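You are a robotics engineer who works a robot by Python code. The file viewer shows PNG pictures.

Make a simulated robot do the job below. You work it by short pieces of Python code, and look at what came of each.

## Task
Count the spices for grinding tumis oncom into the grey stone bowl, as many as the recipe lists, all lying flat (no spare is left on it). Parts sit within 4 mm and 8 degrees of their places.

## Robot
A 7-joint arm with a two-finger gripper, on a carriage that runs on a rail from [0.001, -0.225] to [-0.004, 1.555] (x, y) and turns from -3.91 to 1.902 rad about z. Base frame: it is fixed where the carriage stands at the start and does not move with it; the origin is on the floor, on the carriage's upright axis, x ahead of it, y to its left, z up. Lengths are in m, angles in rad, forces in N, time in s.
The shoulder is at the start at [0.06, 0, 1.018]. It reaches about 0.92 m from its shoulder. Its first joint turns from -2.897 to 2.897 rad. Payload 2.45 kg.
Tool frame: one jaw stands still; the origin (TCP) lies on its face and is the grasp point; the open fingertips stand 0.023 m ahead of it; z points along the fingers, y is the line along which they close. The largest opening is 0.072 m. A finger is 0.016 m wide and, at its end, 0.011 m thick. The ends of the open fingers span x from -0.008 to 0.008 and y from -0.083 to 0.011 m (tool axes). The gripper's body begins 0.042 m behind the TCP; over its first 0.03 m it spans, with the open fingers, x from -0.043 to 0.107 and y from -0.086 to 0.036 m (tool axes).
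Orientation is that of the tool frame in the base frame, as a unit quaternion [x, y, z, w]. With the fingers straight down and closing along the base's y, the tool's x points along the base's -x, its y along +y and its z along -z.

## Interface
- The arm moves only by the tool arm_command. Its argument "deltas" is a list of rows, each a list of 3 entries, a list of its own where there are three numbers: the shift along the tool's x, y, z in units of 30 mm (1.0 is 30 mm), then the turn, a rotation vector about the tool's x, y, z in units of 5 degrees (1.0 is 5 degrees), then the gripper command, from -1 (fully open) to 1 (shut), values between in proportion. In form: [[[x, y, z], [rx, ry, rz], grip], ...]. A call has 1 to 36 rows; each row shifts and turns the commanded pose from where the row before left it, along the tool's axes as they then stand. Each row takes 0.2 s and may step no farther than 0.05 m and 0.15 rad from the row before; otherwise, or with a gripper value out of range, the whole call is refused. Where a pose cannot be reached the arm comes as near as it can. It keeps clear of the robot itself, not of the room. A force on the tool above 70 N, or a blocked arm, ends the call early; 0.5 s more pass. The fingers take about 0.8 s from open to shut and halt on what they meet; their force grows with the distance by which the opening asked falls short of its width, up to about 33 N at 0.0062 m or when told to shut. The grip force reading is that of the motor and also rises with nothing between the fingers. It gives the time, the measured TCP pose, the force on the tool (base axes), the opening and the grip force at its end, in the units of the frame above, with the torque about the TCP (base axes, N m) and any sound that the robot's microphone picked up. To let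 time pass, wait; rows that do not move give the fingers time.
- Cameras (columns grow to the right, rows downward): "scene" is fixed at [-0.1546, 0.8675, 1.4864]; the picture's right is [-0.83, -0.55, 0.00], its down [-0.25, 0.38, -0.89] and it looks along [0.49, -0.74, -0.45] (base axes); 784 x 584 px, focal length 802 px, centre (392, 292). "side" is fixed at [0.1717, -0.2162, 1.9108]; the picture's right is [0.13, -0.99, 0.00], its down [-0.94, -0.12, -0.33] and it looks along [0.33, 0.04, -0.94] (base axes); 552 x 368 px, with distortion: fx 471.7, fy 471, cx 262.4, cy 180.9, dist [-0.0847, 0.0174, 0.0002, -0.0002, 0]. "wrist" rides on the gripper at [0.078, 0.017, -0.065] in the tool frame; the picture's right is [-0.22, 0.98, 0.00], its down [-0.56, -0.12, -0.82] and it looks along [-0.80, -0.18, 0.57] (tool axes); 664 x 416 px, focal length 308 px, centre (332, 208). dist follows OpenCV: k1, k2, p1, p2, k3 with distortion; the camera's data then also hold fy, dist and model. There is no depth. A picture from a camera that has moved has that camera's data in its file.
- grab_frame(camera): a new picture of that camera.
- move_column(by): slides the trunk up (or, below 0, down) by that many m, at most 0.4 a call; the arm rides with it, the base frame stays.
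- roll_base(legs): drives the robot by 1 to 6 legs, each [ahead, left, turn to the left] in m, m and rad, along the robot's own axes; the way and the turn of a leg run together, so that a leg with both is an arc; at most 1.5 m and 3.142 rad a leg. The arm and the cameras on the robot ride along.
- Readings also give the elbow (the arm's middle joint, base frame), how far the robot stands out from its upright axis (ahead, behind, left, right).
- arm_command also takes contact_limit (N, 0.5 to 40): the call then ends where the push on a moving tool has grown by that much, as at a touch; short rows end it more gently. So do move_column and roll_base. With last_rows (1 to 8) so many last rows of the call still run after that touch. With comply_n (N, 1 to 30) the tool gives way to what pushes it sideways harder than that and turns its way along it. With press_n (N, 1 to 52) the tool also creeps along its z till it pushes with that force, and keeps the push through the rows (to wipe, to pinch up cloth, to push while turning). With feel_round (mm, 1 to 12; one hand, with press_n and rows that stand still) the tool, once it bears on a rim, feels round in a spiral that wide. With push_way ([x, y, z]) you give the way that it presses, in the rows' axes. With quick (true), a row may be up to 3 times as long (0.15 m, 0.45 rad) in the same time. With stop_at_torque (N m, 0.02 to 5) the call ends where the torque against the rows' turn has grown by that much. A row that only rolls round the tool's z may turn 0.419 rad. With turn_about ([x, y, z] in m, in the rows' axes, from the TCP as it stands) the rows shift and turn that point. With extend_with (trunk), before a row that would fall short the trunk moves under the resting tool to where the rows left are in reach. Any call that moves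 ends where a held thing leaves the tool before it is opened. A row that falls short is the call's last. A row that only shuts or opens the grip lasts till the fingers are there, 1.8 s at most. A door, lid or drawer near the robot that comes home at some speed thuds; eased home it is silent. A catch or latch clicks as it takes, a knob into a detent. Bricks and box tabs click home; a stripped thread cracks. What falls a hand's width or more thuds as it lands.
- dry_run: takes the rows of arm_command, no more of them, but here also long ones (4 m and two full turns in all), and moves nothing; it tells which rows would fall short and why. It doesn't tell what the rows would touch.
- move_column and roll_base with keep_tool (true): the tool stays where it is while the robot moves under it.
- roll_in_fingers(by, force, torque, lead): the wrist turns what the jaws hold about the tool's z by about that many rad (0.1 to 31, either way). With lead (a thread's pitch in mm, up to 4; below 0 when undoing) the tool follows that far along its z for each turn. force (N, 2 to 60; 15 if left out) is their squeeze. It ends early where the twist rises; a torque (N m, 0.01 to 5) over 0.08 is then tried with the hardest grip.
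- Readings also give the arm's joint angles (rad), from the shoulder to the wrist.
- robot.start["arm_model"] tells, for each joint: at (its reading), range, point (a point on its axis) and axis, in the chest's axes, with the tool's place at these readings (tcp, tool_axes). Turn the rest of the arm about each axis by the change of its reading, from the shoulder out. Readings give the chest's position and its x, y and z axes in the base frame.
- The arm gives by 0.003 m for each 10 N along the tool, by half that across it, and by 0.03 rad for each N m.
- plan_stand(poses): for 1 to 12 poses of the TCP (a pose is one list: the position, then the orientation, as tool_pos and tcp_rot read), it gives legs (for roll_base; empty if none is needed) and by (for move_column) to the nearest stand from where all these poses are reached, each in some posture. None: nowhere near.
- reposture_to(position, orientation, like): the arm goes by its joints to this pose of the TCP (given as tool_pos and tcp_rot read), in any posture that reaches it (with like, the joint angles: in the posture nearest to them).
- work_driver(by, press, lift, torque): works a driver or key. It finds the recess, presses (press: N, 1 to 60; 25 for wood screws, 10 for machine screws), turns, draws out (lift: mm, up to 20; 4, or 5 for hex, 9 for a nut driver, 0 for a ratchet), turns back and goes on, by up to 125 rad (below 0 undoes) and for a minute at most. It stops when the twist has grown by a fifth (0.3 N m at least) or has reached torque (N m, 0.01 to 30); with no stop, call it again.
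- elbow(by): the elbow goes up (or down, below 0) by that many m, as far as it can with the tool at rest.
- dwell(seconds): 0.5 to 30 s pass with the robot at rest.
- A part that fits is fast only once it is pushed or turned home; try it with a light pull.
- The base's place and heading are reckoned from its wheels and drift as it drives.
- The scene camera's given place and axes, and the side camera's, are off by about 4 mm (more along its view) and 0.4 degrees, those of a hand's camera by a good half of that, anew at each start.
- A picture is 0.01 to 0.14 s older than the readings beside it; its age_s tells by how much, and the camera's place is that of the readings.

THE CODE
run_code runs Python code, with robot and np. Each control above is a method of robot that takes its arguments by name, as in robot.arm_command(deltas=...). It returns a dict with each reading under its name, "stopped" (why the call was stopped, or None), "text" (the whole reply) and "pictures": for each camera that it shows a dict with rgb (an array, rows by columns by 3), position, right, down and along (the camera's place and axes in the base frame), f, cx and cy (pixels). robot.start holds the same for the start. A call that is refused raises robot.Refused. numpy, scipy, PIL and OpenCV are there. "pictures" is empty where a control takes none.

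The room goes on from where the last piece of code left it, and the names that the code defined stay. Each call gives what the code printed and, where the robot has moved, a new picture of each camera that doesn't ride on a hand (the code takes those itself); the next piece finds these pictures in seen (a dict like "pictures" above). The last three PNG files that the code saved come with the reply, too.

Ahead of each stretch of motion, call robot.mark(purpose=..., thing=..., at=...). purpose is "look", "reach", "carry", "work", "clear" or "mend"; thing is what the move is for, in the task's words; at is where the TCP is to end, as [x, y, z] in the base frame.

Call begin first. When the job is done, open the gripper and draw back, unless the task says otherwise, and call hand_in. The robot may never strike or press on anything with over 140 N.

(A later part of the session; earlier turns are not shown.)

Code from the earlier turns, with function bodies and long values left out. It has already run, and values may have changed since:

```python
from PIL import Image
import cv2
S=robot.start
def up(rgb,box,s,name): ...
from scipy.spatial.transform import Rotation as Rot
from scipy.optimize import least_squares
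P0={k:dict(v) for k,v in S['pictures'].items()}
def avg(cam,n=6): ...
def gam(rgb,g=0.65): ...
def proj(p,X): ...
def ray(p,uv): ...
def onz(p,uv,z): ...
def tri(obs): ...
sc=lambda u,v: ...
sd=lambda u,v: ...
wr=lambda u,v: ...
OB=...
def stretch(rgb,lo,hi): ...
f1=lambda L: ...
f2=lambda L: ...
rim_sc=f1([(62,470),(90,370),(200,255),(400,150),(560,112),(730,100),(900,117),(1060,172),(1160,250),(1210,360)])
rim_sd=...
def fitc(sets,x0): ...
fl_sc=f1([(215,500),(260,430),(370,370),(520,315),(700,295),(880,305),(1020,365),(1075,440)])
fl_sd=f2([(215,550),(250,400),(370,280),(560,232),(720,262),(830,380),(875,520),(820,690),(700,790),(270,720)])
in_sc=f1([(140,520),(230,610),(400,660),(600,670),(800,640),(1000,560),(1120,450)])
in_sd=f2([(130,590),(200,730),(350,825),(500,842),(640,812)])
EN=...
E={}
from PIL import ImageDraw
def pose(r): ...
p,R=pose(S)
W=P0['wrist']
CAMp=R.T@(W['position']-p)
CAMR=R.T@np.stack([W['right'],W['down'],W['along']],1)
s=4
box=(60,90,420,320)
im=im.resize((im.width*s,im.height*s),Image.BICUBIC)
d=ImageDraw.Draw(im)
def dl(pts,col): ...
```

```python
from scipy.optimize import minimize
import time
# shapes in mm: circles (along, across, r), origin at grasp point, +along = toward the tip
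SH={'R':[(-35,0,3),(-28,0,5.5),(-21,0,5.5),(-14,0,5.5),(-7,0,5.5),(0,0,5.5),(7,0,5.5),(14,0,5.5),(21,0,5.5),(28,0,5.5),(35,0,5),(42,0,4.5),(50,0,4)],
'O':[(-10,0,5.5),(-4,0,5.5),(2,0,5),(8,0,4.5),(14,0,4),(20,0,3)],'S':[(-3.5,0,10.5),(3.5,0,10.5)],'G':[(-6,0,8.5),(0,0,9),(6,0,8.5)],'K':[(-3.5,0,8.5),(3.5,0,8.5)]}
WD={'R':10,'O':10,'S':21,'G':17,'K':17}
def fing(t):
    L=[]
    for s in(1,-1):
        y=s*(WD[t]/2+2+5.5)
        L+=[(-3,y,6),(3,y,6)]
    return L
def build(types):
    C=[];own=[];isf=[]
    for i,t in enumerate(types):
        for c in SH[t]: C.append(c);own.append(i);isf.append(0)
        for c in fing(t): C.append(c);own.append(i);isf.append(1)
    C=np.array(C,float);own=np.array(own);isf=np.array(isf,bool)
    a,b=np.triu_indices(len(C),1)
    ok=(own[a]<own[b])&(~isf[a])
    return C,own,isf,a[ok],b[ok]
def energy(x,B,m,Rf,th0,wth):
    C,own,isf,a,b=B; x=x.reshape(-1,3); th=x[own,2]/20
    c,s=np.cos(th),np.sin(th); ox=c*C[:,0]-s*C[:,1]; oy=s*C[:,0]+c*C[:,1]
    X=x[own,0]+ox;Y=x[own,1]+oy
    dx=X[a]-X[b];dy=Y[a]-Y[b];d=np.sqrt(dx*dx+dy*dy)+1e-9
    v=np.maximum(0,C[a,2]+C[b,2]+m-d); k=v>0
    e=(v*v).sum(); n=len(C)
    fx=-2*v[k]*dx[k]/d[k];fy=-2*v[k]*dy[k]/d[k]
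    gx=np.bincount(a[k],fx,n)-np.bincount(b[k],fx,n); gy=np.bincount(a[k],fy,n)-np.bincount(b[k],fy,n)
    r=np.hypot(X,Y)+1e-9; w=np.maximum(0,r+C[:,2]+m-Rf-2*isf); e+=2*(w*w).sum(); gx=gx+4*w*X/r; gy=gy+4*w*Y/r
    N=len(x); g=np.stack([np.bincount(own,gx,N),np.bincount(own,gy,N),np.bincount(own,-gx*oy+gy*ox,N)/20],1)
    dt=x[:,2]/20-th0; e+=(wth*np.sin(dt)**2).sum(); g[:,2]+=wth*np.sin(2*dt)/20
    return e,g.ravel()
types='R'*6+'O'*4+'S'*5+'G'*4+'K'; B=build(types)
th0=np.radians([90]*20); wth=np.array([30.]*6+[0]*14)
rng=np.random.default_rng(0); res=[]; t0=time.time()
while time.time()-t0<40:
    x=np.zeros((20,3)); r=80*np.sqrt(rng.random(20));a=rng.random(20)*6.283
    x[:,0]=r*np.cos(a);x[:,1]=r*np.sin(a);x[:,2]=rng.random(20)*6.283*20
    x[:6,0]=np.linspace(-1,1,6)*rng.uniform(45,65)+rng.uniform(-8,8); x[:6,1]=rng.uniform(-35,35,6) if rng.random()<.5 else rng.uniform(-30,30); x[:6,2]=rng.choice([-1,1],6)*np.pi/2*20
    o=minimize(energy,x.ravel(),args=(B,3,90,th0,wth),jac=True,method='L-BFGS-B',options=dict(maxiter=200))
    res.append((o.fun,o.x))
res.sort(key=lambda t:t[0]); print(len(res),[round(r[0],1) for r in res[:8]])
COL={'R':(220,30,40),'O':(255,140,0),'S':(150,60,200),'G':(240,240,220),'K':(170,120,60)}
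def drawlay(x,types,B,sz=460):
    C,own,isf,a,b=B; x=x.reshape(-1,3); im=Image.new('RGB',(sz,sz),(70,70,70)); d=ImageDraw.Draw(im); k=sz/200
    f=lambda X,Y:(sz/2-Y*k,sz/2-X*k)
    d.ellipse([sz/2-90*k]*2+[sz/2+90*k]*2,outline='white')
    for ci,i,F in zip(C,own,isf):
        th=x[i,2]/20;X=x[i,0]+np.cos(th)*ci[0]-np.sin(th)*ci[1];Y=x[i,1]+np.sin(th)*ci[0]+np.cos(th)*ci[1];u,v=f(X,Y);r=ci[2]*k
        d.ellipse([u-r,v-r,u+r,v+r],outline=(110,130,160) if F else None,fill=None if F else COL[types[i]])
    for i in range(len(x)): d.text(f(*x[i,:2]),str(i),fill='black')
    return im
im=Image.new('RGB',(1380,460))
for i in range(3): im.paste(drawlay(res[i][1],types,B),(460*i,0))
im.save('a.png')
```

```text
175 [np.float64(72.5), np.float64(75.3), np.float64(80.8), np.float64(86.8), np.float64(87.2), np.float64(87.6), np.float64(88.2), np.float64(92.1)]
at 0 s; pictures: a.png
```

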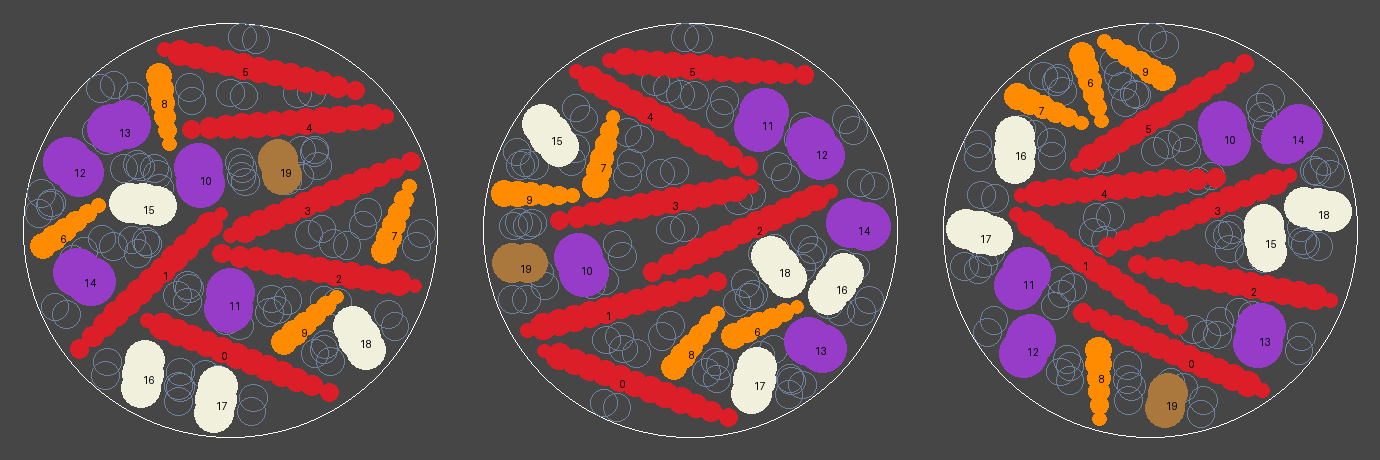

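```python
TIP=0.023; ZT=0.7995; BC=np.array([0.587,0.149]); ZRIM=0.856
def Ry(phi):
    a=np.radians(phi); return np.array([[np.cos(a),np.sin(a),0],[np.sin(a),-np.cos(a),0],[0,0,-1.]])
def yaw(R): return np.degrees(np.arctan2(R[1,0],R[0,0]))%360
G=lambda w: float(np.clip(1-2*w/0.072,-1,1))
class St: pass
st=St(); st.p,st.R=pose(S); st.w=0.072; st.r=S; st.phi=180.
def torows(L,p=None,R=None):
    p=st.p if p is None else p; R=st.R if R is None else R; rows=[]
    for q,phi,w in L:
        Rn=Ry(phi); rows.append([list(map(float,R.T@(q-p)/0.03)),list(map(float,Rot.from_matrix(R.T@Rn).as_rotvec()/np.radians(5))),G(w)]); p,R=np.array(q),Rn
    return rows
def sm(t): t=np.clip(t,0,1); return t*t*(3-2*t)
def arc(p0,phi0,w0,p1,phi1,w1,a0,h0,a1,h1,vmax=0.22,acc=0.45):
    z=np.array([0,0,1.]); p0=np.array(p0);p1=np.array(p1); A=p0+a0*z; D=p1+a1*z
    t=np.linspace(0,1,300)[:,None]
    Bz=(1-t)**3*A+3*(1-t)**2*t*(A+h0*z)+3*(1-t)*t*t*(D+h1*z)+t**3*D
    sb=np.r_[0,np.cumsum(np.linalg.norm(np.diff(Bz,axis=0),axis=1))]; u=sm((sb/sb[-1]-.04)/.9)
    l=np.linspace(0,1,30)[:,None]
    P=np.vstack([p0+(A-p0)*l,Bz,D+(p1-D)*l]); U=np.r_[np.zeros(30),u,np.ones(30)]
    ds=np.linalg.norm(np.diff(P,axis=0),axis=1); s=np.r_[0,np.cumsum(ds)]; mid=(s[1:]+s[:-1])/2
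    v=np.minimum(vmax,np.minimum(np.sqrt(.03**2+2*acc*mid),np.sqrt(.02**2+2*acc*.6*(s[-1]-mid))))
    dt=np.maximum(ds/v,np.abs(np.diff(U)*np.radians(phi1-phi0))/0.68)+1e-9; T=np.r_[0,np.cumsum(dt)]
    n=int(np.ceil(T[-1]/0.2)); L=[]
    for k in range(1,n+1):
        tk=T[-1]*k/n; uu=np.interp(tk,T,U)
        L.append((np.array([np.interp(tk,T,P[:,j]) for j in range(3)]),phi0+(phi1-phi0)*uu,w1 if uu>0.25 else w0))
    return L
def go(L,**kw):
    r=robot.arm_command(deltas=torows(L),**kw); st.r=r
    st.p,st.phi,st.w=np.array(L[-1][0]),L[-1][1],L[-1][2]; st.R=Ry(st.phi)
    p,R=pose(r)
    print('n',len(L),'t',r['time_s'],'pos',p,'err mm',((p-st.p)*1000).round(1),'rot',np.degrees(Rot.from_matrix(R@st.R.T).as_rotvec()).round(2),'open',r['opening'],'gf',r['grip_force'],'F',r['contact_force'],'stop',r['stopped'])
    return r
def tcp_for(c,phi,width,gap,ztip):
    y=Ry(phi)[:,1]; return np.r_[np.array(c[:2])+y[:2]*(width/2+gap),ztip+TIP]
h=tcp_for((0.380,-0.1246),82,0.010,0.004,ZT+0.035)
L=arc(st.p,180,0.072,h,82,0.026,0,0.0,0.01,0.10)
print(len(L)); print(robot.dry_run(deltas=torows(L))['text'])
L2=L+[(np.r_[BC,0.9],90,0.026),(np.r_[BC+[.06,0],0.84],90,0.026),(np.r_[BC+[-.06,0],0.84],200,0.026),(np.r_[0.5,-0.6,0.82],120,0.026),(np.r_[0.704,-0.29,0.82],180,0.026),(np.r_[0.35,0.03,0.82],120,0.026)]
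print(robot.dry_run(deltas=torows(L2))['text'])
```

```text
18
every row is in reach
would fall short: row 22 (row 22: the arm is stretched; short by 0.013 m and 0.017 rad; another posture of the arm reaches the last pose; with extend_with the robot looks for a place from which the rows are in reach)
at 0 s; pictures: scene, side
```

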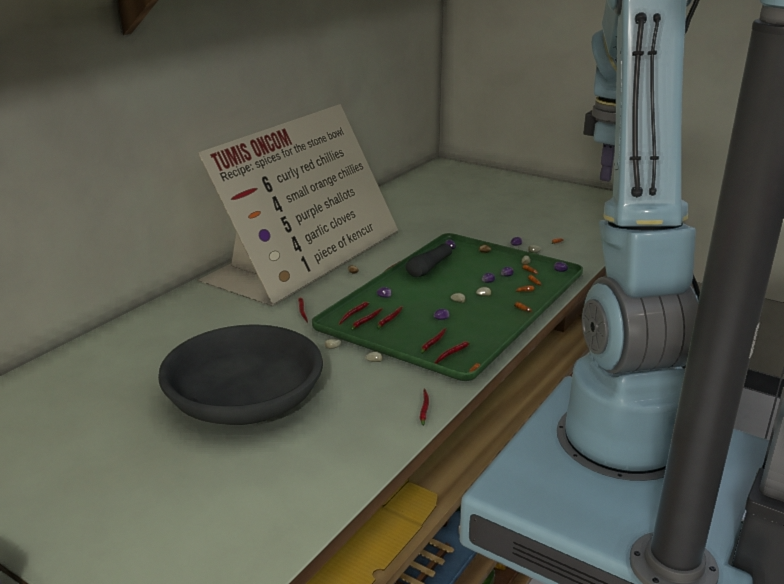

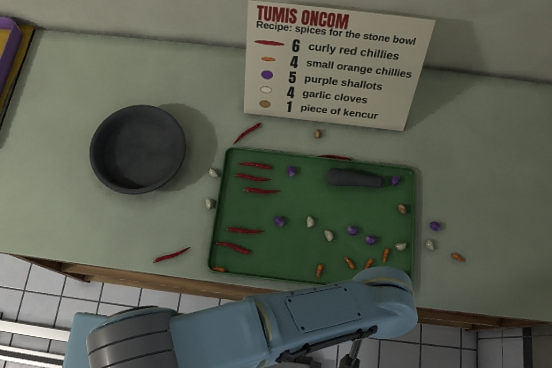

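```python
WP={}
def wshot(name,n=3):
    p=avg('wrist',n); p['tp'],p['tR']=pose(st.r); p['open']=st.r['opening']; WP[name]=p; return p
robot.mark(purpose='reach',thing='curly red chilli',at=list(map(float,tcp_for((0.380,-0.1246),82,0.010,0.001,ZT+0.002))))
r=go(L); print(r['joint angles'],r['chest position'],r['robot x, y, heading'])
W=wshot('R5h'); up(gam(W['rgb']),(0,0,664,416),2,'a.png')
def ortho(p,c,z,half=0.06,k=8000,g=0.6):
    n=int(2*half*k); u=(np.arange(n)-n/2+.5)/k
    X=c[0]-u[:,None]+0*u[None]; Y=c[1]-u[None]+0*u[:,None]
    Q=np.stack([X.ravel(),Y.ravel(),np.full(n*n,z)],1)
    uv=proj(p,Q).astype(np.float32)-0.5
    uv[(Q-p['position'])@p['along']<=0.005]=-10
    im=Image.fromarray(gam(cv2.remap(p['rgb'],uv[:,0].reshape(n,n),uv[:,1].reshape(n,n),cv2.INTER_CUBIC),g)); d=ImageDraw.Draw(im,'RGBA')
    f=lambda x,y:(n/2-(y-c[1])*k,n/2-(x-c[0])*k)
    for x in np.arange(np.ceil((c[0]-half)*100),np.floor((c[0]+half)*100)+1)/100:
        v=f(x,0)[1]; d.line([(0,v),(n,v)],fill=(255,255,255,45)); d.text((2,v),'%.2f'%x,fill='yellow')
    for y in np.arange(np.ceil((c[1]-half)*100),np.floor((c[1]+half)*100)+1)/100:
        v=f(0,y)[0]; d.line([(v,0),(v,n)],fill=(255,255,255,45)); d.text((v,2),'%.2f'%y,fill='yellow')
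    im.f=f; return im
ortho(W,(0.40,-0.125),ZT+0.005,0.07,7000).save('b.png')
```

```text
n 18 t 4.0 pos [ 0.3901 -0.1249  0.8585] err mm [1.2 1.  1. ] rot [-0.16  0.01  0.13] open 0.0264 gf 0.1 F [0.1, 0.3, 0.2] stop None
[0.14, 0.555, -0.267, 2.372, 0.464, 0.309, 0.737] [0.0005, -0.0005, 1.018] [-0.003, -0.0015, 0.001]
at 4 s; pictures: scene, side, a.png, b.png
```

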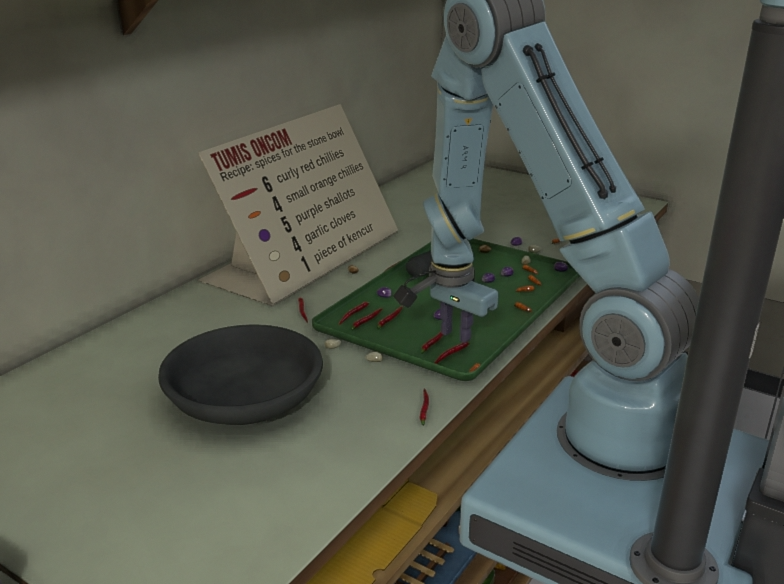

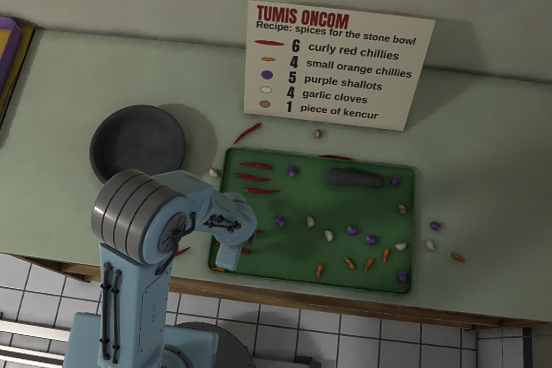

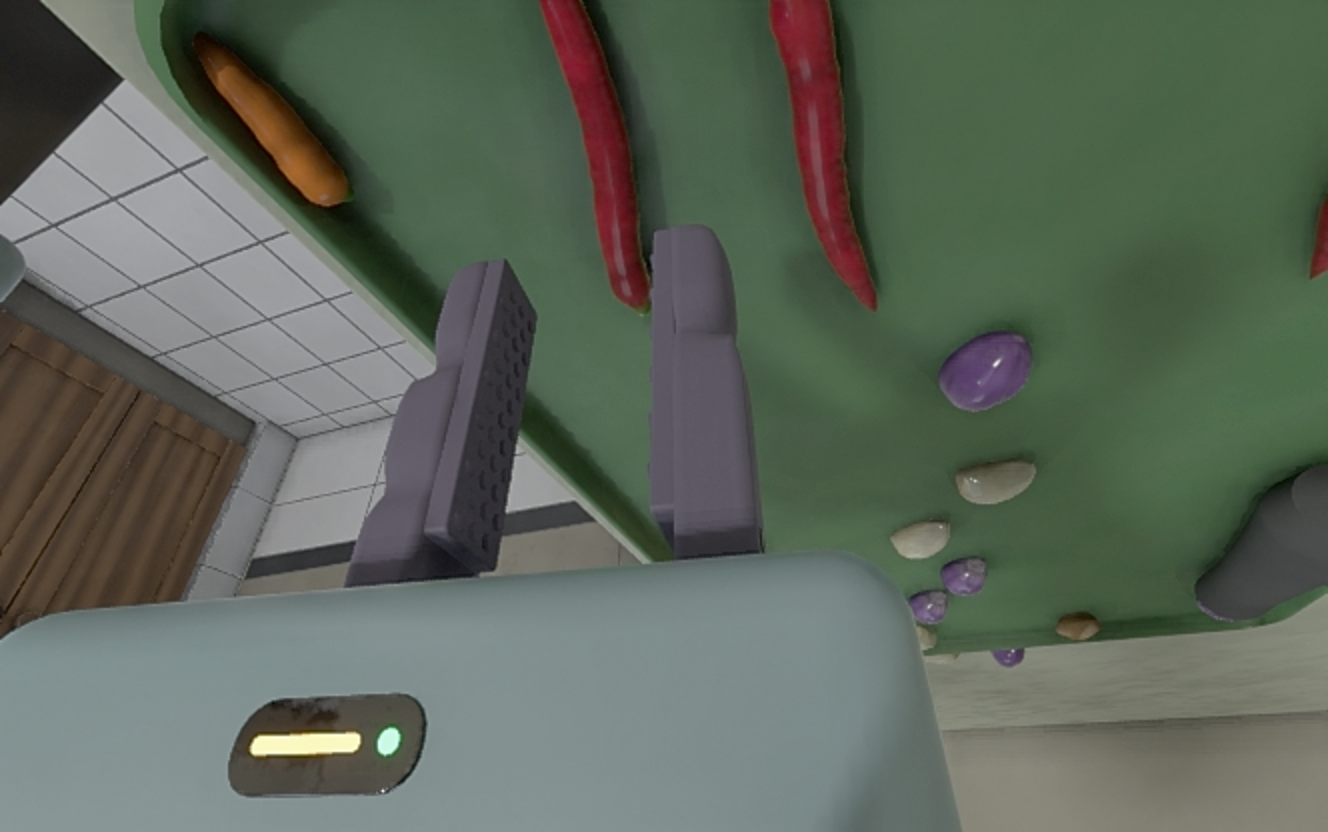

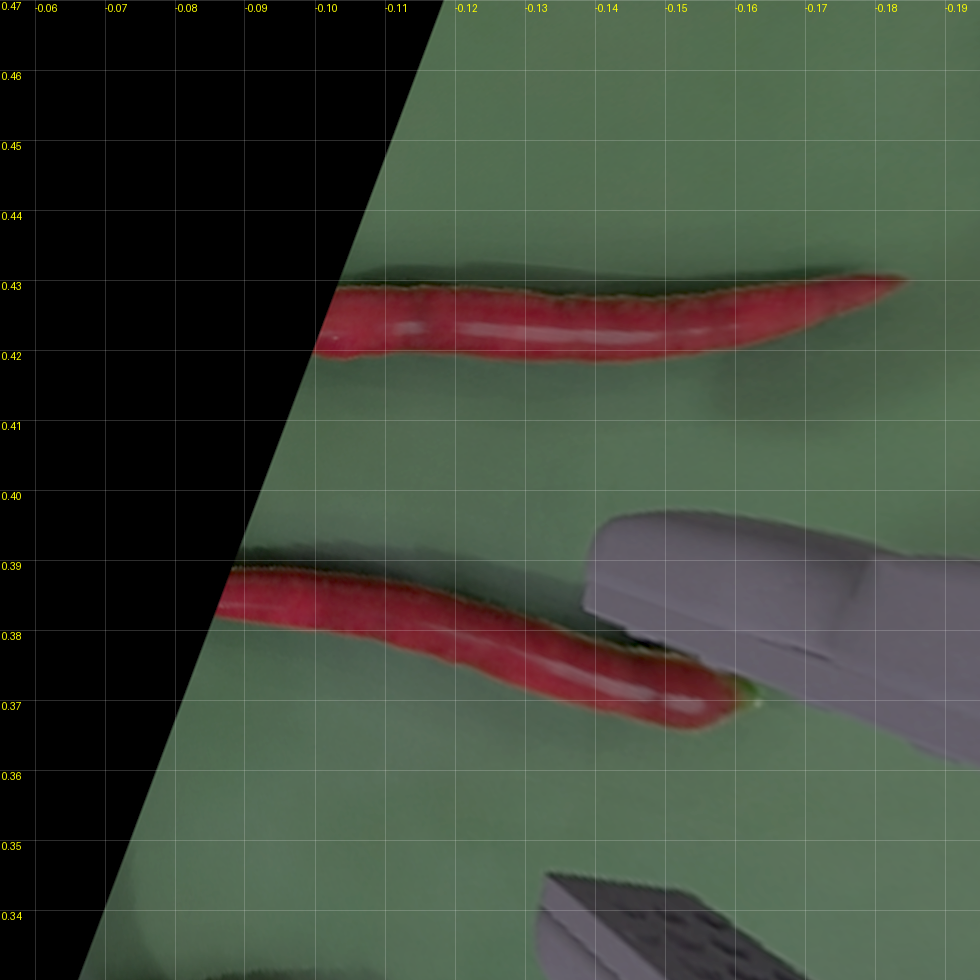

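```python
WP['0']=P0['wrist']; WP['0']['tp'],WP['0']['tR']=pose(S)
PTS={}
for D in(OB,EN):
    for k,(a,b,c) in D.items():
        if k[0]=='T' : continue
        PTS[k]=[(n,np.array(f(*q))) for n,f,q in(('scene',sc,a),('side',sd,b),('0',wr,c)) if q]
for k,uv in {'R4b':(875,311),'R5b':(643,316),'S2':(985,371),'G1':(995,482),'G2':(921,539),'S3':(964,577),'K1':(1078,626),'R3b':(1311,278)}.items(): PTS[k].append(('R5h',np.array(uv)/2))
def camfix(n,x):
    if n in('scene','side'):
        p=dict(P0[n]); d=x[0:6] if n=='scene' else x[6:12]; Rr=Rot.from_rotvec(d[3:]).as_matrix(); p['position']=p['position']+d[:3]
    else:
        p=dict(WP[n]) if isinstance(n,str) else dict(n); d=x[12:18]; Rr=Rot.from_rotvec(p['tR']@d[3:]).as_matrix(); p['position']=p['position']+p['tR']@d[:3]
    for k in('right','down','along'): p[k]=Rr@p[k]
    return p
# finger corners (tool frame) seen in the wrist pictures
FING=[('0',(.008,0,.023),(60+1069/4,90+102/4)),('0',(.008,-.072,.023),(60+347/4,90+236/4)),('0',(-.008,-.072,.023),(60+441/4,90+333/4)),('R5h',(.008,-.0264,.023),(504/2,259/2)),('R5h',(-.008,-.0264,.023),(538/2,316/2))]
def BA():
    ks=list(PTS); X0=np.array([tri([(camfix(n,np.zeros(18)),uv) for n,uv in PTS[k]])[0] for k in ks])
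    sig=np.r_[[.004]*3,[.007]*3,[.004]*3,[.007]*3,[.002]*3,[.004]*3]; names={n for k in ks for n,_ in PTS[k]}
    def res(x):
        C={n:camfix(n,x) for n in names}; X=x[18:].reshape(-1,3); o=[x[:18]/sig]
        for i,k in enumerate(ks):
            for n,uv in PTS[k]: o.append((proj(C[n],X[i])[0]-uv)/(0.5 if n in('scene','side') else 0.8))
        for n,q,uv in FING: o.append((proj(C[n],WP[n]['tp']+WP[n]['tR']@np.array(q))[0]-uv)/3)
        return np.concatenate(o)
    r=least_squares(res,np.r_[np.zeros(18),X0.ravel()],loss='soft_l1',x_scale=0.003)
    return r.x[:18],dict(zip(ks,r.x[18:].reshape(-1,3))),r.fun
CX,XP,fun=BA(); print((CX*1000).round(1).reshape(3,6),fun[-10:].round(1)*3)
for k,v in XP.items(): print(k,v.round(4),end='; ')
```

```text
[[-1.  -1.5  1.9  1.6 -2.9  0.1]
 [-0.6  0.2  1.1  3.2  1.5 -1.7]
 [-1.7  1.2  0.4  1.   0.4 -0.5]] [-2.7 -1.2 -1.2 -1.8  1.5  0.6  0.9  0.9  0.3  2.1]
S1 [ 0.5894 -0.2316  0.811 ]; S2 [ 0.4583 -0.2164  0.81  ]; S3 [ 0.457 -0.393  0.811]; S4 [ 0.4396 -0.439   0.8099]; S5 [ 0.5967 -0.4902  0.8122]; S6 [ 0.3597 -0.5154  0.8111]; S7 [ 0.4939 -0.5945  0.8054]; G1 [ 0.4657 -0.2905  0.8099]; G2 [ 0.4377 -0.3378  0.8099]; G3 [ 0.4327 -0.5103  0.8095]; G4 [ 0.4466 -0.5828  0.8039]; G5 [ 0.5628 -0.0379  0.8061]; G6 [ 0.4811 -0.0412  0.8056]; K1 [ 0.5258 -0.5102  0.8116]; K2 [ 0.7016 -0.2875  0.8074]; O1 [ 0.3509 -0.323   0.8095]; O2 [ 0.3779 -0.3924  0.809 ]; O3 [ 0.3798 -0.4364  0.8086]; O4 [ 0.4081 -0.4759  0.8089]; O5 [ 0.4246 -0.6512  0.8029]; R1a [ 0.5916 -0.0938  0.8077]; R1b [ 0.5924 -0.1847  0.8096]; R2a [ 0.5615 -0.0923  0.8093]; R2b [ 0.5614 -0.1832  0.8073]; R3a [ 0.5251 -0.118   0.8095]; R3b [ 0.5359 -0.2108  0.8056]; R4a [ 0.4214 -0.0916  0.8098]; R4b [ 0.4307 -0.1836  0.8061]; R5a [ 0.386  -0.0728  0.8101]; R5b [ 0.3726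 -0.1616  0.8082]; R6a [0.322  0.0675 0.8023]; R6b [ 0.3688 -0.0135  0.8012]; R7a [ 0.6476 -0.076   0.8023]; R7b [ 0.7144 -0.1386  0.8048]; O1a [ 0.3683 -0.3244  0.8112]; O1b [ 0.3329 -0.3219  0.8071]; O2a [ 0.3653 -0.4029  0.8102]; O2b [ 0.3921 -0.3795  0.8068]; O3a [ 0.396  -0.4433  0.81  ]; O3b [ 0.3618 -0.4279  0.8071]; O4a [ 0.4253 -0.4792  0.8102]; O4b [ 0.39   -0.4722  0.8066]; O5a [ 0.4303 -0.6341  0.805 ]; O5b [ 0.4178 -0.6703  0.8001];
at 4 s; pictures: none, as the robot has not moved
```

```python
def orthoraw(p,c,z,half,k):
    n=int(2*half*k); u=(np.arange(n)-n/2+.5)/k
    X=c[0]-u[:,None]+0*u[None]; Y=c[1]-u[None]+0*u[:,None]
    Q=np.stack([X.ravel(),Y.ravel(),np.full(n*n,z)],1); uv=proj(p,Q).astype(np.float32)-0.5
    uv[(Q-p['position'])@p['along']<=0.005]=-10
    return cv2.remap(p['rgb'],uv[:,0].reshape(n,n),uv[:,1].reshape(n,n),cv2.INTER_LINEAR).astype(float),X,Y
def chilli(p,c,phi,z,span=0.012):
    im,X,Y=orthoraw(p,c,z,0.03,5000); m=(im[...,0]>1.35*im[...,1]+3)&(im[...,0]>1.25*im[...,2])
    m=cv2.morphologyEx(m.astype(np.uint8),cv2.MORPH_CLOSE,np.ones((13,13)))>0
    a=np.radians(phi); ex=np.array([np.cos(a),np.sin(a)]); ey=np.array([-ex[1],ex[0]])
    s=(X-c[0])*ex[0]+(Y-c[1])*ex[1]; t=(X-c[0])*ey[0]+(Y-c[1])*ey[1]; o=[]
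    for s0 in np.arange(-span,span+1e-6,0.002):
        q=m&(abs(s-s0)<0.0005)&(abs(t)<0.012)
        if q.sum()>20: o.append((s0,*np.percentile(t[q],[1,99])))
    o=np.array(o); k,b=np.polyfit(o[:,0],o[:,1:].mean(1),1)
    return np.array(c[:2])+b*ey,phi+np.degrees(np.arctan(k)),np.median(o[:,2]-o[:,1])
c,phi,wd=chilli(camfix('R5h',CX),(0.379,-0.123),75,0.808); print(c,phi,wd)
def line(p0,phi0,p1,phi1,w,fr):
    return [(np.array(p0)+(np.array(p1)-p0)*f*[0,0,1]+(np.array(p1)-p0)*min(1,f*1.5)*[1,1,0],phi0+(phi1-phi0)*min(1,f*1.5),w) for f in fr]
OFF=pose(st.r)[0]-st.p
t=tcp_for(c,phi,0.009,0.003,0.808)-OFF
r=go(line(st.p,st.phi,t,phi,0.026,[.25,.55,.85,1]))
L=[(t-[0,0,0.001*i],phi,0.026) for i in range(1,12)]
r=go(L,contact_limit=2); print(r['text'])
```

```text
[ 0.38076494 -0.12347291] 72.0643352937426 0.008951939166481463
n 4 t 5.2 pos [ 0.389  -0.1275  0.8295] err mm [ 2.3 -0.8 -0.5] rot [-0.23  0.12 -0.14] open 0.0264 gf 0.1 F [-0.8, 0.2, 0.0] stop None
n 11 t 6.6 pos [ 0.3879 -0.1268  0.8276] err mm [ 1.2 -0.1  8.6] rot [-0.16  0.03 -0.14] open 0.0264 gf 0.1 F [0.2, 0.1, 0.3] stop stopped in row 5: the force on the tool changed by as much as was asked; the commanded pose now lies on the row's line, as far along as the tool got
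time_s: 6.6
tool_pos: [0.3879, -0.1268, 0.8276]
tcp_rot: [0.809, 0.587, -0.001, 0.001]
contact_force: [0.2, 0.1, 0.3]
moment: [0.02, 0.01, 0.01]
opening: 0.0264
grip_force: 0.1
joint angles: [0.209, 0.632, -0.194, 2.379, 0.62, 0.206, 0.805]
elbow: [0.3235, -0.0626, 1.3234]
joints allow a turn about the tool's z of: [3.142, -5.585]
trunk travel left (down, up): [-0.501, 0.089]
robot x, y, heading: [-0.003, -0.0015, 0.001]
stands out: [0.453, 0.228, 1.765, 0.436]
chest position: [0.0005, -0.0004, 1.018]
chest axes: [[1.0, 0.0, 0.0], [0.0, 1.0, 0.0], [0.0, 0.0, 1.0]]
stopped in row 5: the force on the tool changed by as much as was asked; the commanded pose now lies on the row's line, as far along as the tool got
at 7 s; pictures: scene, side
```

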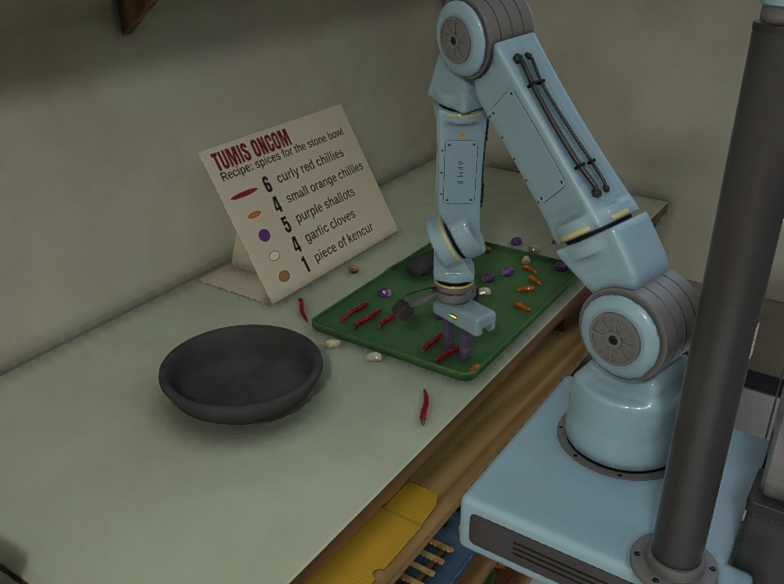

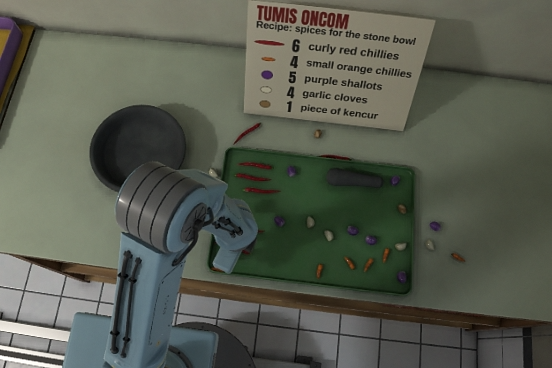

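```python
st.p=np.r_[t[:2],0.8276]; ZT=0.8040
W=wshot('R5d'); up(gam(W['rgb']),(130,0,530,300),3,'a.png')
c2,phi2,wd=chilli(camfix('R5d',CX),c+[.001,.003],phi,0.8085,0.008); print(c2,phi2,wd, Ry(phi).T@(np.r_[c2,.8085]-W['tp']))
```

```text
[ 0.38106844 -0.12024747] 71.18975847366134 0.009150198299343191 [ 0.00413032 -0.00851741  0.0191    ]
at 7 s; pictures: a.png
```

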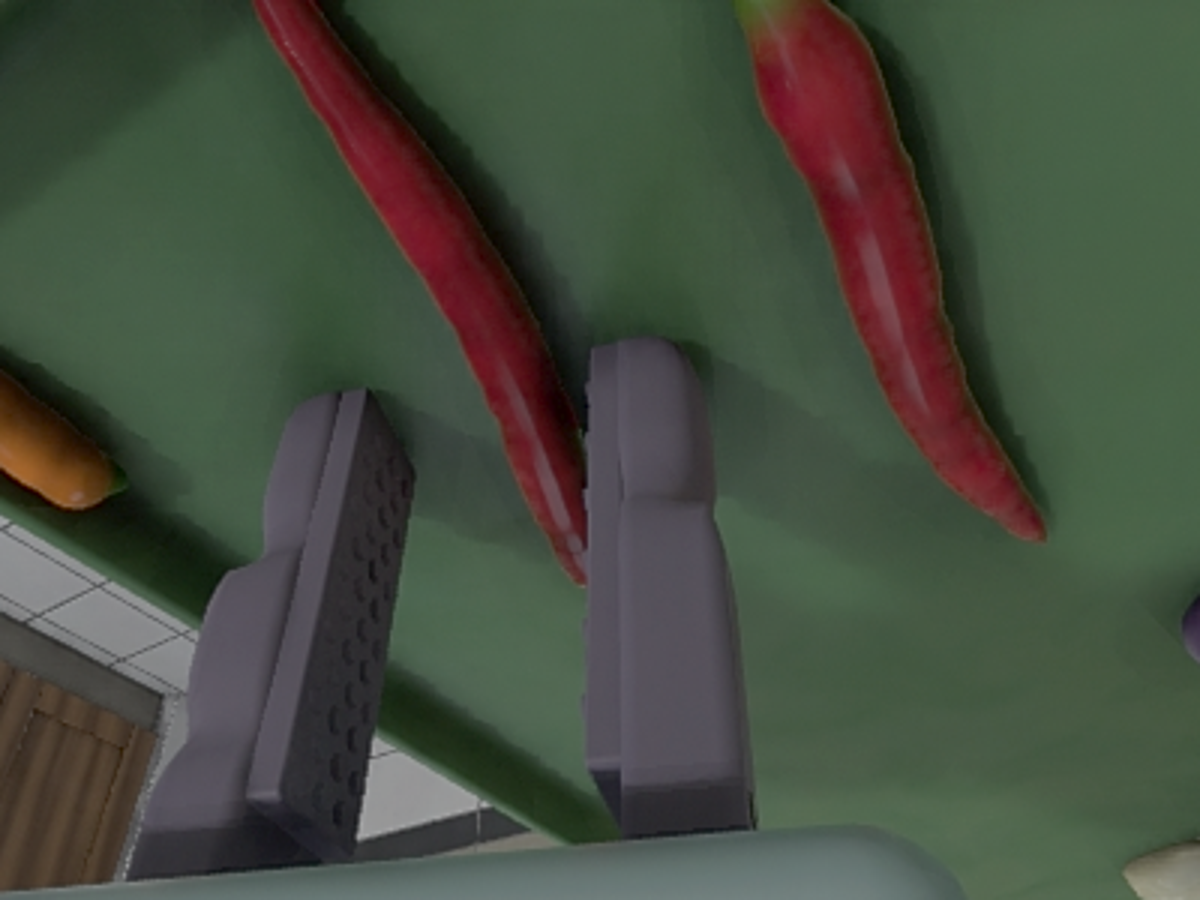

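```python
import os; print(os.cpu_count())
ss=np.array([3,10,17,24,31,38,45,52,59,66,73,80,87.]); yy=np.interp(ss,[0,9,23,38,48,60,70,80,91],[0,2,.8,-2.3,-3.6,-4,-3.5,-2,0]); rr=np.interp(ss,[0,3,10,60,75,87],[2,3,5.2,4.8,4,3])
a=np.radians(9); SH['R']=[(np.cos(a)*(s_-38)-np.sin(a)*(y_+2.3),np.sin(a)*(s_-38)+np.cos(a)*(y_+2.3),r_) for s_,y_,r_ in zip(ss,yy,rr)]
WD['R']=9; WD['O']=9.5
SH['O']=[(-11,0,5),(-5,0,5),(1,0,4.8),(7,0,4.4),(13,0,3.8),(19,0,3)]
def energy(x,B,m,Rf,th0,wth,per=False):
    C,own,isf,a,b=B; x=x.reshape(-1,3); th=x[own,2]/20
    c,s=np.cos(th),np.sin(th); ox=c*C[:,0]-s*C[:,1]; oy=s*C[:,0]+c*C[:,1]
    X=x[own,0]+ox;Y=x[own,1]+oy
    dx=X[a]-X[b];dy=Y[a]-Y[b];d2=dx*dx+dy*dy; rs=C[a,2]+C[b,2]+m; k=np.nonzero(d2<rs*rs)[0]
    d=np.sqrt(d2[k])+1e-9; v=rs[k]-d; a=a[k];b=b[k]
    e=(v*v).sum(); n=len(C); fx=-2*v*dx[k]/d;fy=-2*v*dy[k]/d
    gx=np.bincount(a,fx,n)-np.bincount(b,fx,n); gy=np.bincount(a,fy,n)-np.bincount(b,fy,n)
    r=np.hypot(X,Y)+1e-9; w=np.maximum(0,r+C[:,2]+m-Rf-2*isf); e+=2*(w*w).sum(); gx=gx+4*w*X/r; gy=gy+4*w*Y/r
    N=len(x)
    if per: return np.bincount(own[a],v*v,N)+np.bincount(own[b],v*v,N)+np.bincount(own,2*w*w,N),(m-v.max() if len(v) else m),m-w.max()
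    g=np.stack([np.bincount(own,gx,N),np.bincount(own,gy,N),np.bincount(own,-gx*oy+gy*ox,N)/20],1)
    dt=(x[:,2]/20-th0+np.pi)%(2*np.pi)-np.pi; ex=np.sign(dt)*np.maximum(0,abs(dt)-.8); e+=(wth*ex**2).sum(); g[:,2]+=2*wth*ex/20
    return e,g.ravel()
B=build(types); th0=np.radians([72,266,268,261,82,128]+[0]*14); wth=np.array([60.]*6+[0]*14); ARG=(B,4,90,th0,wth)
def loc(x,it=120):
    o=minimize(energy,x.ravel(),args=ARG,jac=True,method='L-BFGS-B',options=dict(maxiter=it,ftol=1e-4)); return o.fun,o.x.reshape(-1,3)
def hop(e,x,T):
    t0=time.time()
    while time.time()-t0<T:
        y=x.copy(); pe=energy(x.ravel(),*ARG,per=True)[0]+1; pe[:6]*=.15; i=rng.choice(20,p=pe/pe.sum()); u=rng.random()
        if u<.5 and i>=6:
            best=None
            for _ in range(30):
                z=x.copy(); r=80*np.sqrt(rng.random());a=rng.random()*6.283; z[i]=r*np.cos(a),r*np.sin(a),rng.random()*125.6; ee=energy(z.ravel(),*ARG)[0]
                if best is None or ee<best[0]: best=(ee,z)
            y=best[1]
        elif u<.8 and i>=6:
            j=rng.integers(6,20); y[[i,j]]=y[[j,i]]
        else: y[i]+=rng.normal(0,[8,8,15 if i>=6 else 5])
        e2,y=loc(y,60)
        if e2<e: e,x=e2,y
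    return e,x
res=[];t0=time.time()
while time.time()-t0<25:
    x=np.zeros((20,3)); r=80*np.sqrt(rng.random(20));a=rng.random(20)*6.283
    x[:,0]=r*np.cos(a);x[:,1]=r*np.sin(a);x[:,2]=rng.random(20)*125.6
    x[:6,0]=rng.permutation(np.linspace(-1,1,6))*rng.uniform(40,65)+rng.uniform(-12,12); x[:6,1]=rng.uniform(-35,35,6) if rng.random()<.5 else rng.uniform(-30,30); x[:6,2]=(th0[:6]+rng.normal(0,.2,6))*20
    res.append(loc(x))
res.sort(key=lambda t:t[0]); print(len(res),[round(r[0]) for r in res[:8]])
res=[hop(*r_,8) for r_ in res[:6]]; res.sort(key=lambda t:t[0]); print([round(r[0]) for r in res])
def show(res,n=6):
    im=Image.new('RGB',(1380,920))
    for i,r_ in enumerate(res[:n]): im.paste(drawlay(r_[1],types,B),(460*(i%3),460*(i//3))); print(round(r_[0]),np.round(energy(r_[1].ravel(),*ARG,per=True)[1:],1))
    im.save('a.png')
show(res)
```

```text
2
442 [78, 88, 94, 125, 138, 157, 160, 161]
[29, 38, 45, 65, 68, 71]
29 [2.8 3.3]
38 [2.1 2.9]
45 [2.5 3.1]
65 [2.1 2.9]
68 [2.  2.7]
71 [1.8 2.5]
at 7 s; pictures: a.png
```

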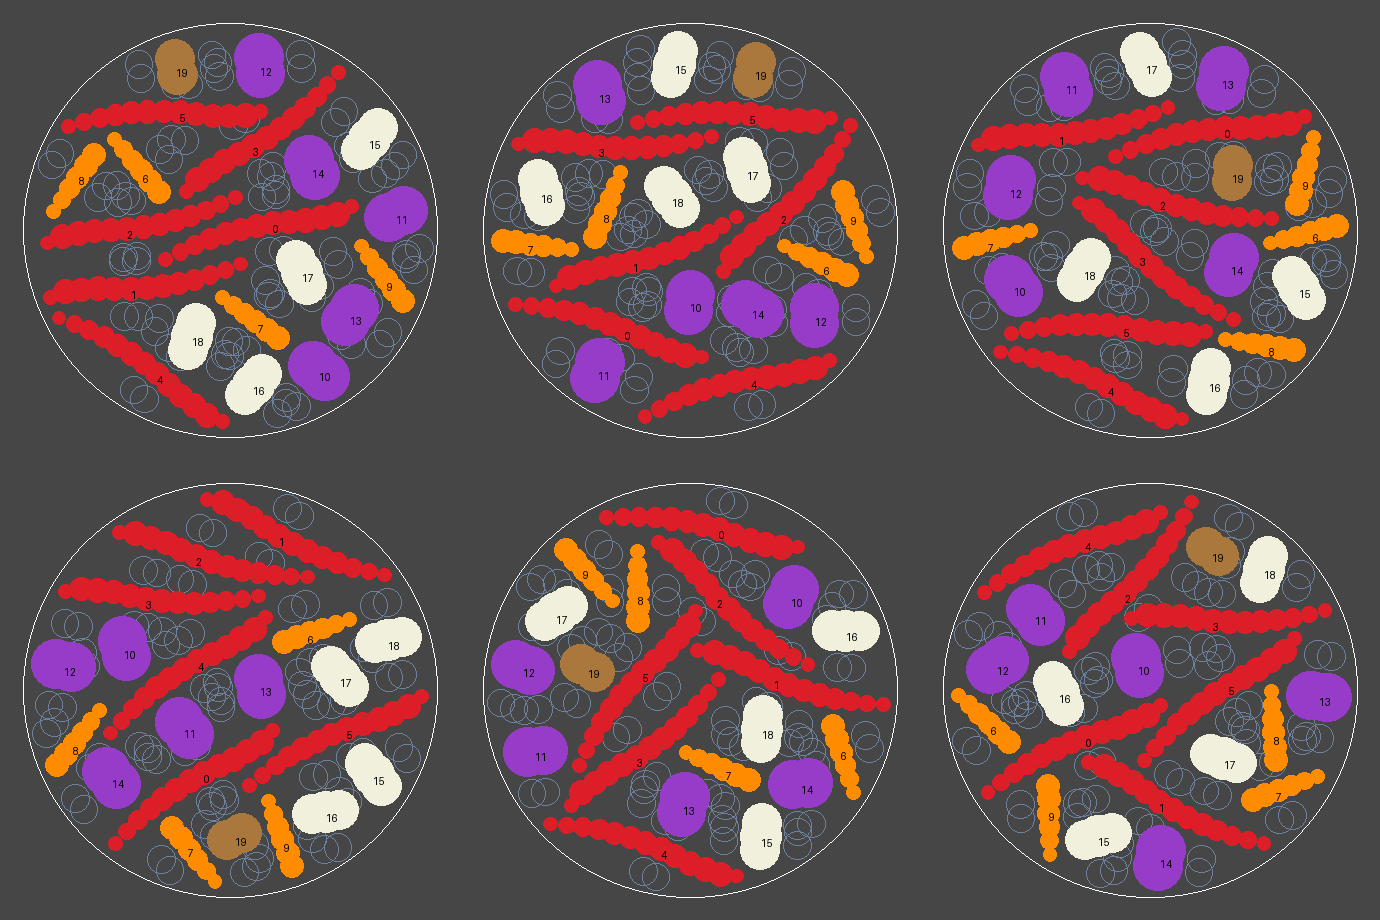

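```python
res0=res; res=[];t0=time.time()
while time.time()-t0<30:
    x=np.zeros((20,3)); r=80*np.sqrt(rng.random(20));a=rng.random(20)*6.283
    x[:,0]=r*np.cos(a);x[:,1]=r*np.sin(a);x[:,2]=rng.random(20)*125.6
    x0=rng.uniform(-25,25); sg=rng.choice([-1,1]); pit=rng.uniform(12,15)
    for k,i in enumerate([0,1,4,2,5,3]):
        left=i in(1,2,3); x[i]=x0+sg*(k-2.5)*pit,(33 if left else -33),np.radians(261 if left else 81)*20
    for i in range(6,20):
        while abs(x[i,0]-x0)<45: r=80*np.sqrt(rng.random());a=rng.random()*6.283; x[i,:2]=r*np.cos(a),r*np.sin(a)
    res.append(loc(x))
res.sort(key=lambda t:t[0]); print(len(res),[round(r[0]) for r in res[:8]])
res=[hop(*r_,12) for r_ in res[:5]+res0[:1]]; res.sort(key=lambda t:t[0]); show(res)
```

```text
503 [77, 96, 97, 98, 102, 104, 105, 106]
17 [2.7 3.2]
21 [2.8 3. ]
29 [2.8 3.3]
35 [2.2 2.8]
40 [2.2 2.8]
45 [2.2 3. ]
at 7 s; pictures: a.png
```

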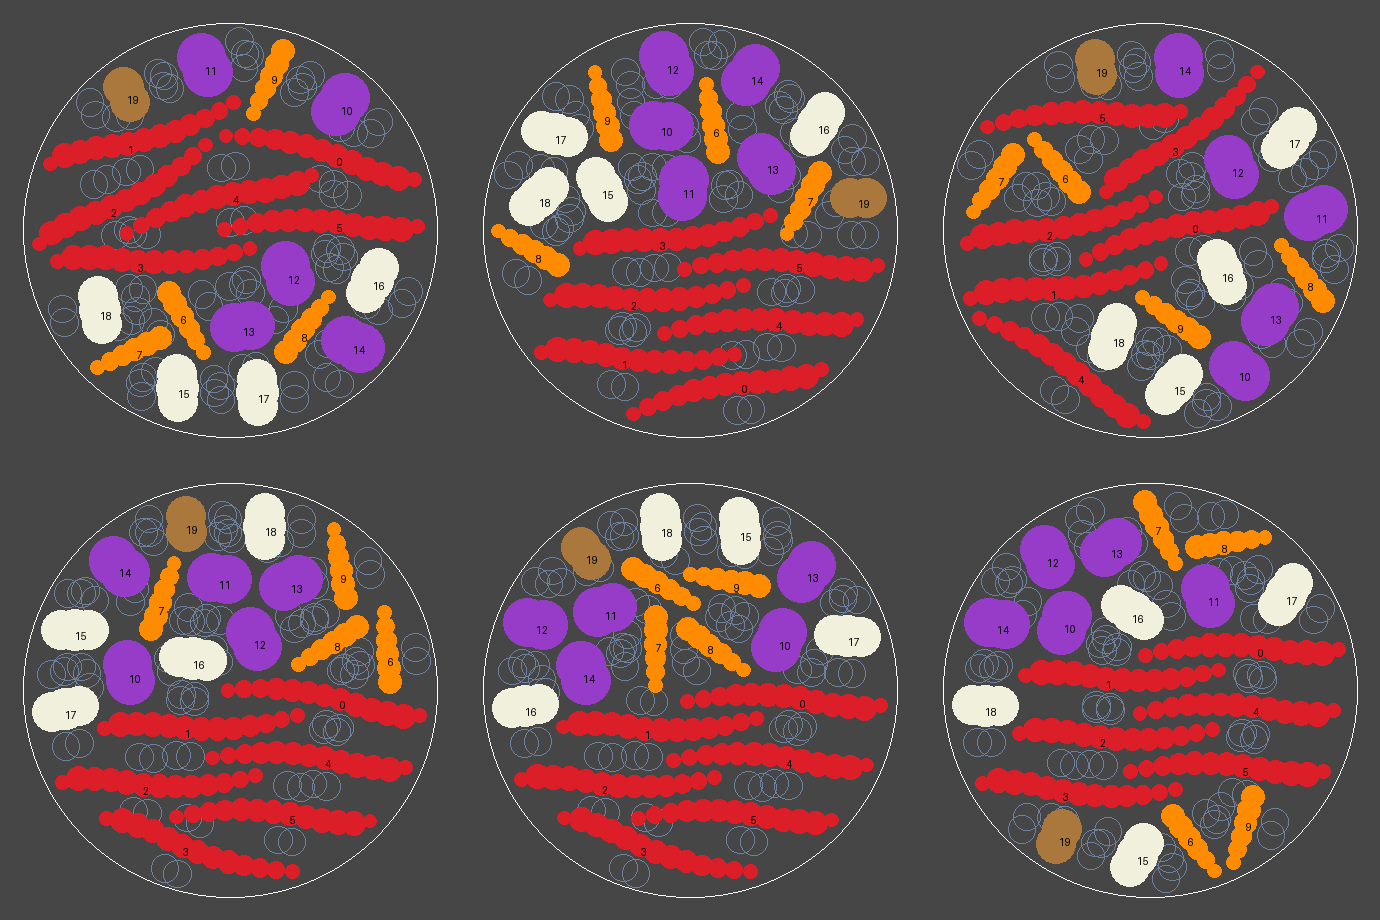

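```python
LAY=res[1][1].copy(); print(np.c_[LAY[:,:2].round(1),np.degrees(LAY[:,2]/20).round()%360])
robot.mark(purpose='reach',thing='curly red chilli',at=list(map(float,st.p)))
ty=Ry(st.phi)[:,1]; p0=st.p.copy()
L=[(p0-ty*0.0035*f+[0,0,0.0006],st.phi,w) for f,w in((.4,.015),(.9,.008),(1,.0055),(1,.0055))]
r=go(L)
W=wshot('R5g'); up(gam(W['rgb']),(130,0,530,300),3,'a.png')
```

```text
[[-66.4 -22.5  95. ]
 [-55.9  29.5 261. ]
 [-30.2  25.5 266. ]
 [ -4.5  12.9 272. ]
 [-39.2 -37.5  86. ]
 [-13.8 -46.7  83. ]
 [ 44.6 -10.3  10. ]
 [ 15.  -51.3 152. ]
 [ -9.9  66.9  60. ]
 [ 49.9  36.9  13. ]
 [ 45.2  12.5 267. ]
 [ 18.3   3.  354. ]
 [ 72.4  10.1  21. ]
 [ 28.8 -33.4 219. ]
 [ 67.4 -26.5 143. ]
 [ 17.8  38.3  26. ]
 [ 46.  -55.6 147. ]
 [ 41.7  58.7 258. ]
 [ 14.5  65.6 314. ]
 [ 13.9 -73.3  90. ]]
n 4 t 7.6 pos [ 0.3845 -0.1255  0.8292] err mm [1.1 0.2 1. ] rot [-0.16  0.03 -0.04] open 0.0083 gf 15.9 F [-0.5, 0.6, 0.5] stop None
at 8 s; pictures: scene, side, a.png
```

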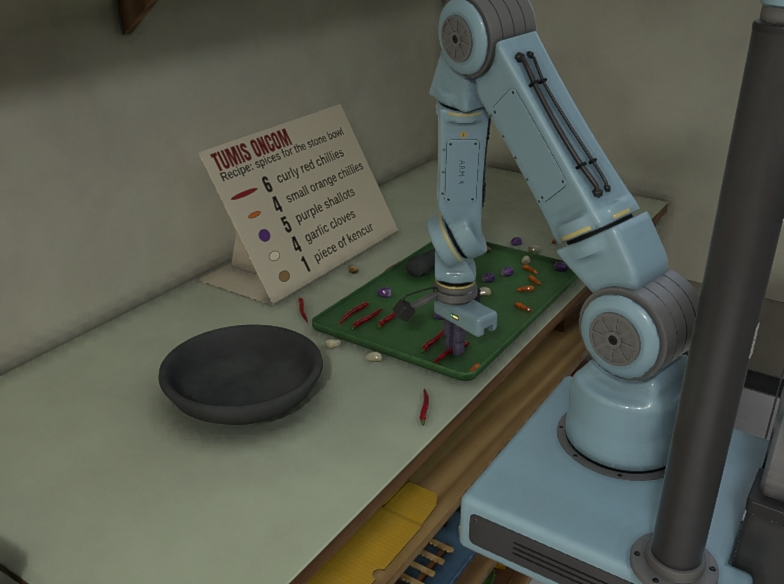

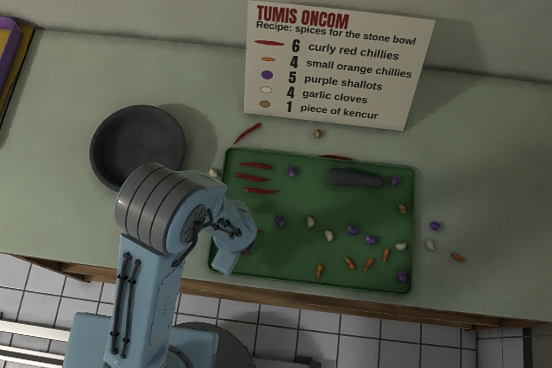

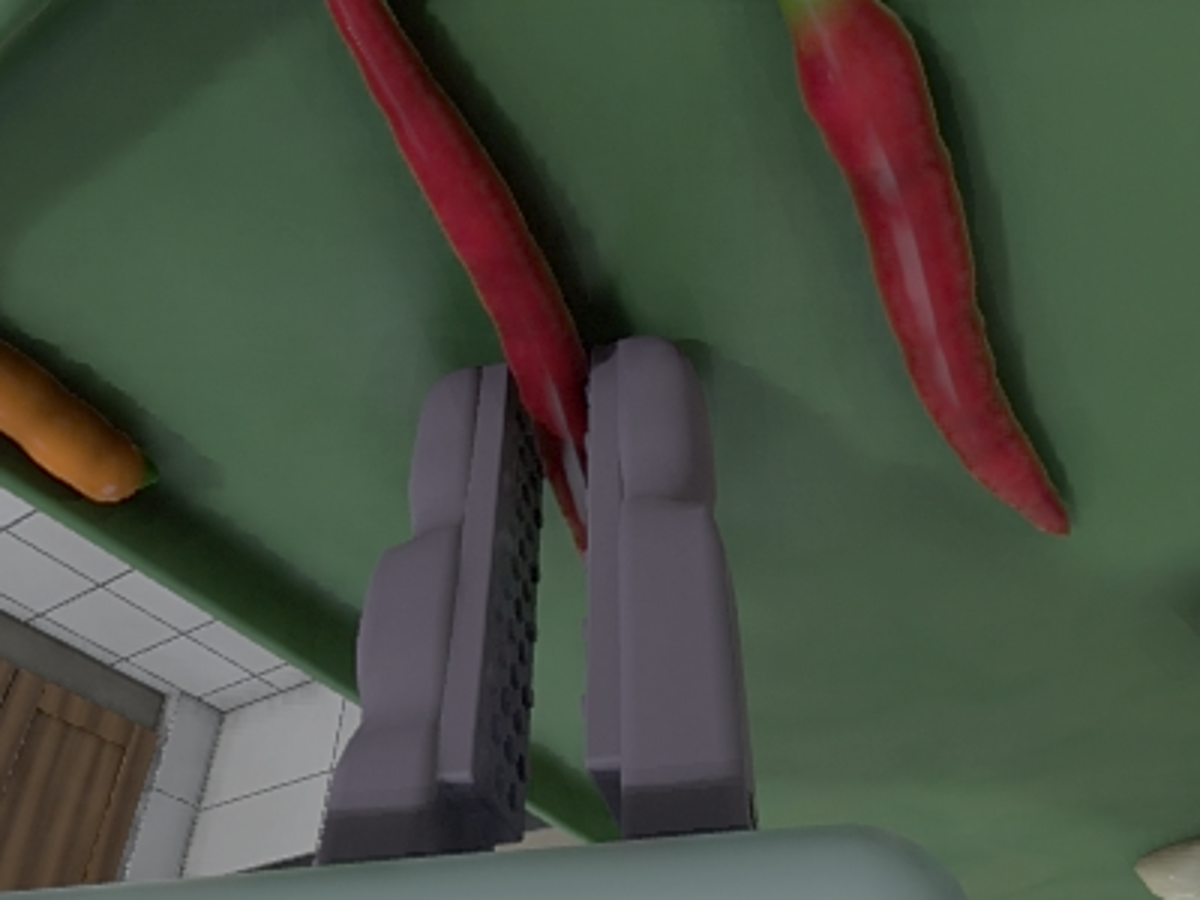

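```python
Cs,Cd=camfix('scene',CX),camfix('side',CX)
print('rim',fitc([(Cs,rim_sc),(Cd,rim_sd)],[.55,.1,.84,.1]),'floor',fitc([(Cs,fl_sc),(Cd,fl_sd)],[.55,.1,.81,.07]),'inner',fitc([(Cs,in_sc),(Cd,in_sd)],[.55,.1,.84,.09]))
BC=np.array([0.586,0.150])
def prof(L): print(' '.join('%d/%d'%(np.linalg.norm(q[:2]-BC)*1000,(q[2]-TIP)*1000) for q,_,_ in L))
slot=BC+LAY[0,:2]/1000; phi=95
h=tcp_for(slot,phi,0.0085,0,0.862)
L=arc(st.p,st.phi,st.w,h,phi,st.w,0.012,0.07,0.008,0.05); prof(L)
robot.mark(purpose='carry',thing='curly red chilli',at=list(map(float,tcp_for(slot,phi,0.0085,0,0.822))))
r=go(L)
W=wshot('B0'); up(gam(W['rgb'],.5),(0,0,664,416),2,'a.png')
ortho(camfix('B0',CX),BC,0.82,0.125,4000,.5).save('b.png')
```

```text
rim (array([0.585 , 0.1496, 0.857 , 0.1187]), np.float64(0.0026)) floor (array([0.5847, 0.1521, 0.8234, 0.0934]), np.float64(0.0047)) inner (array([0.5848, 0.1515, 0.8581, 0.107 ]), np.float64(0.0012))
342/819 327/844 291/864 252/877 212/886 172/891 132/894 97/891 74/884 65/870 65/862
n 11 t 10.2 pos [0.5259 0.1289 0.8859] err mm [2.  1.  0.9] rot [ 0.08  0.08 -0.06] open 0.0083 gf 15.7 F [-0.2, 0.8, 0.2] stop None
at 10 s; pictures: scene, side, a.png, b.png
```

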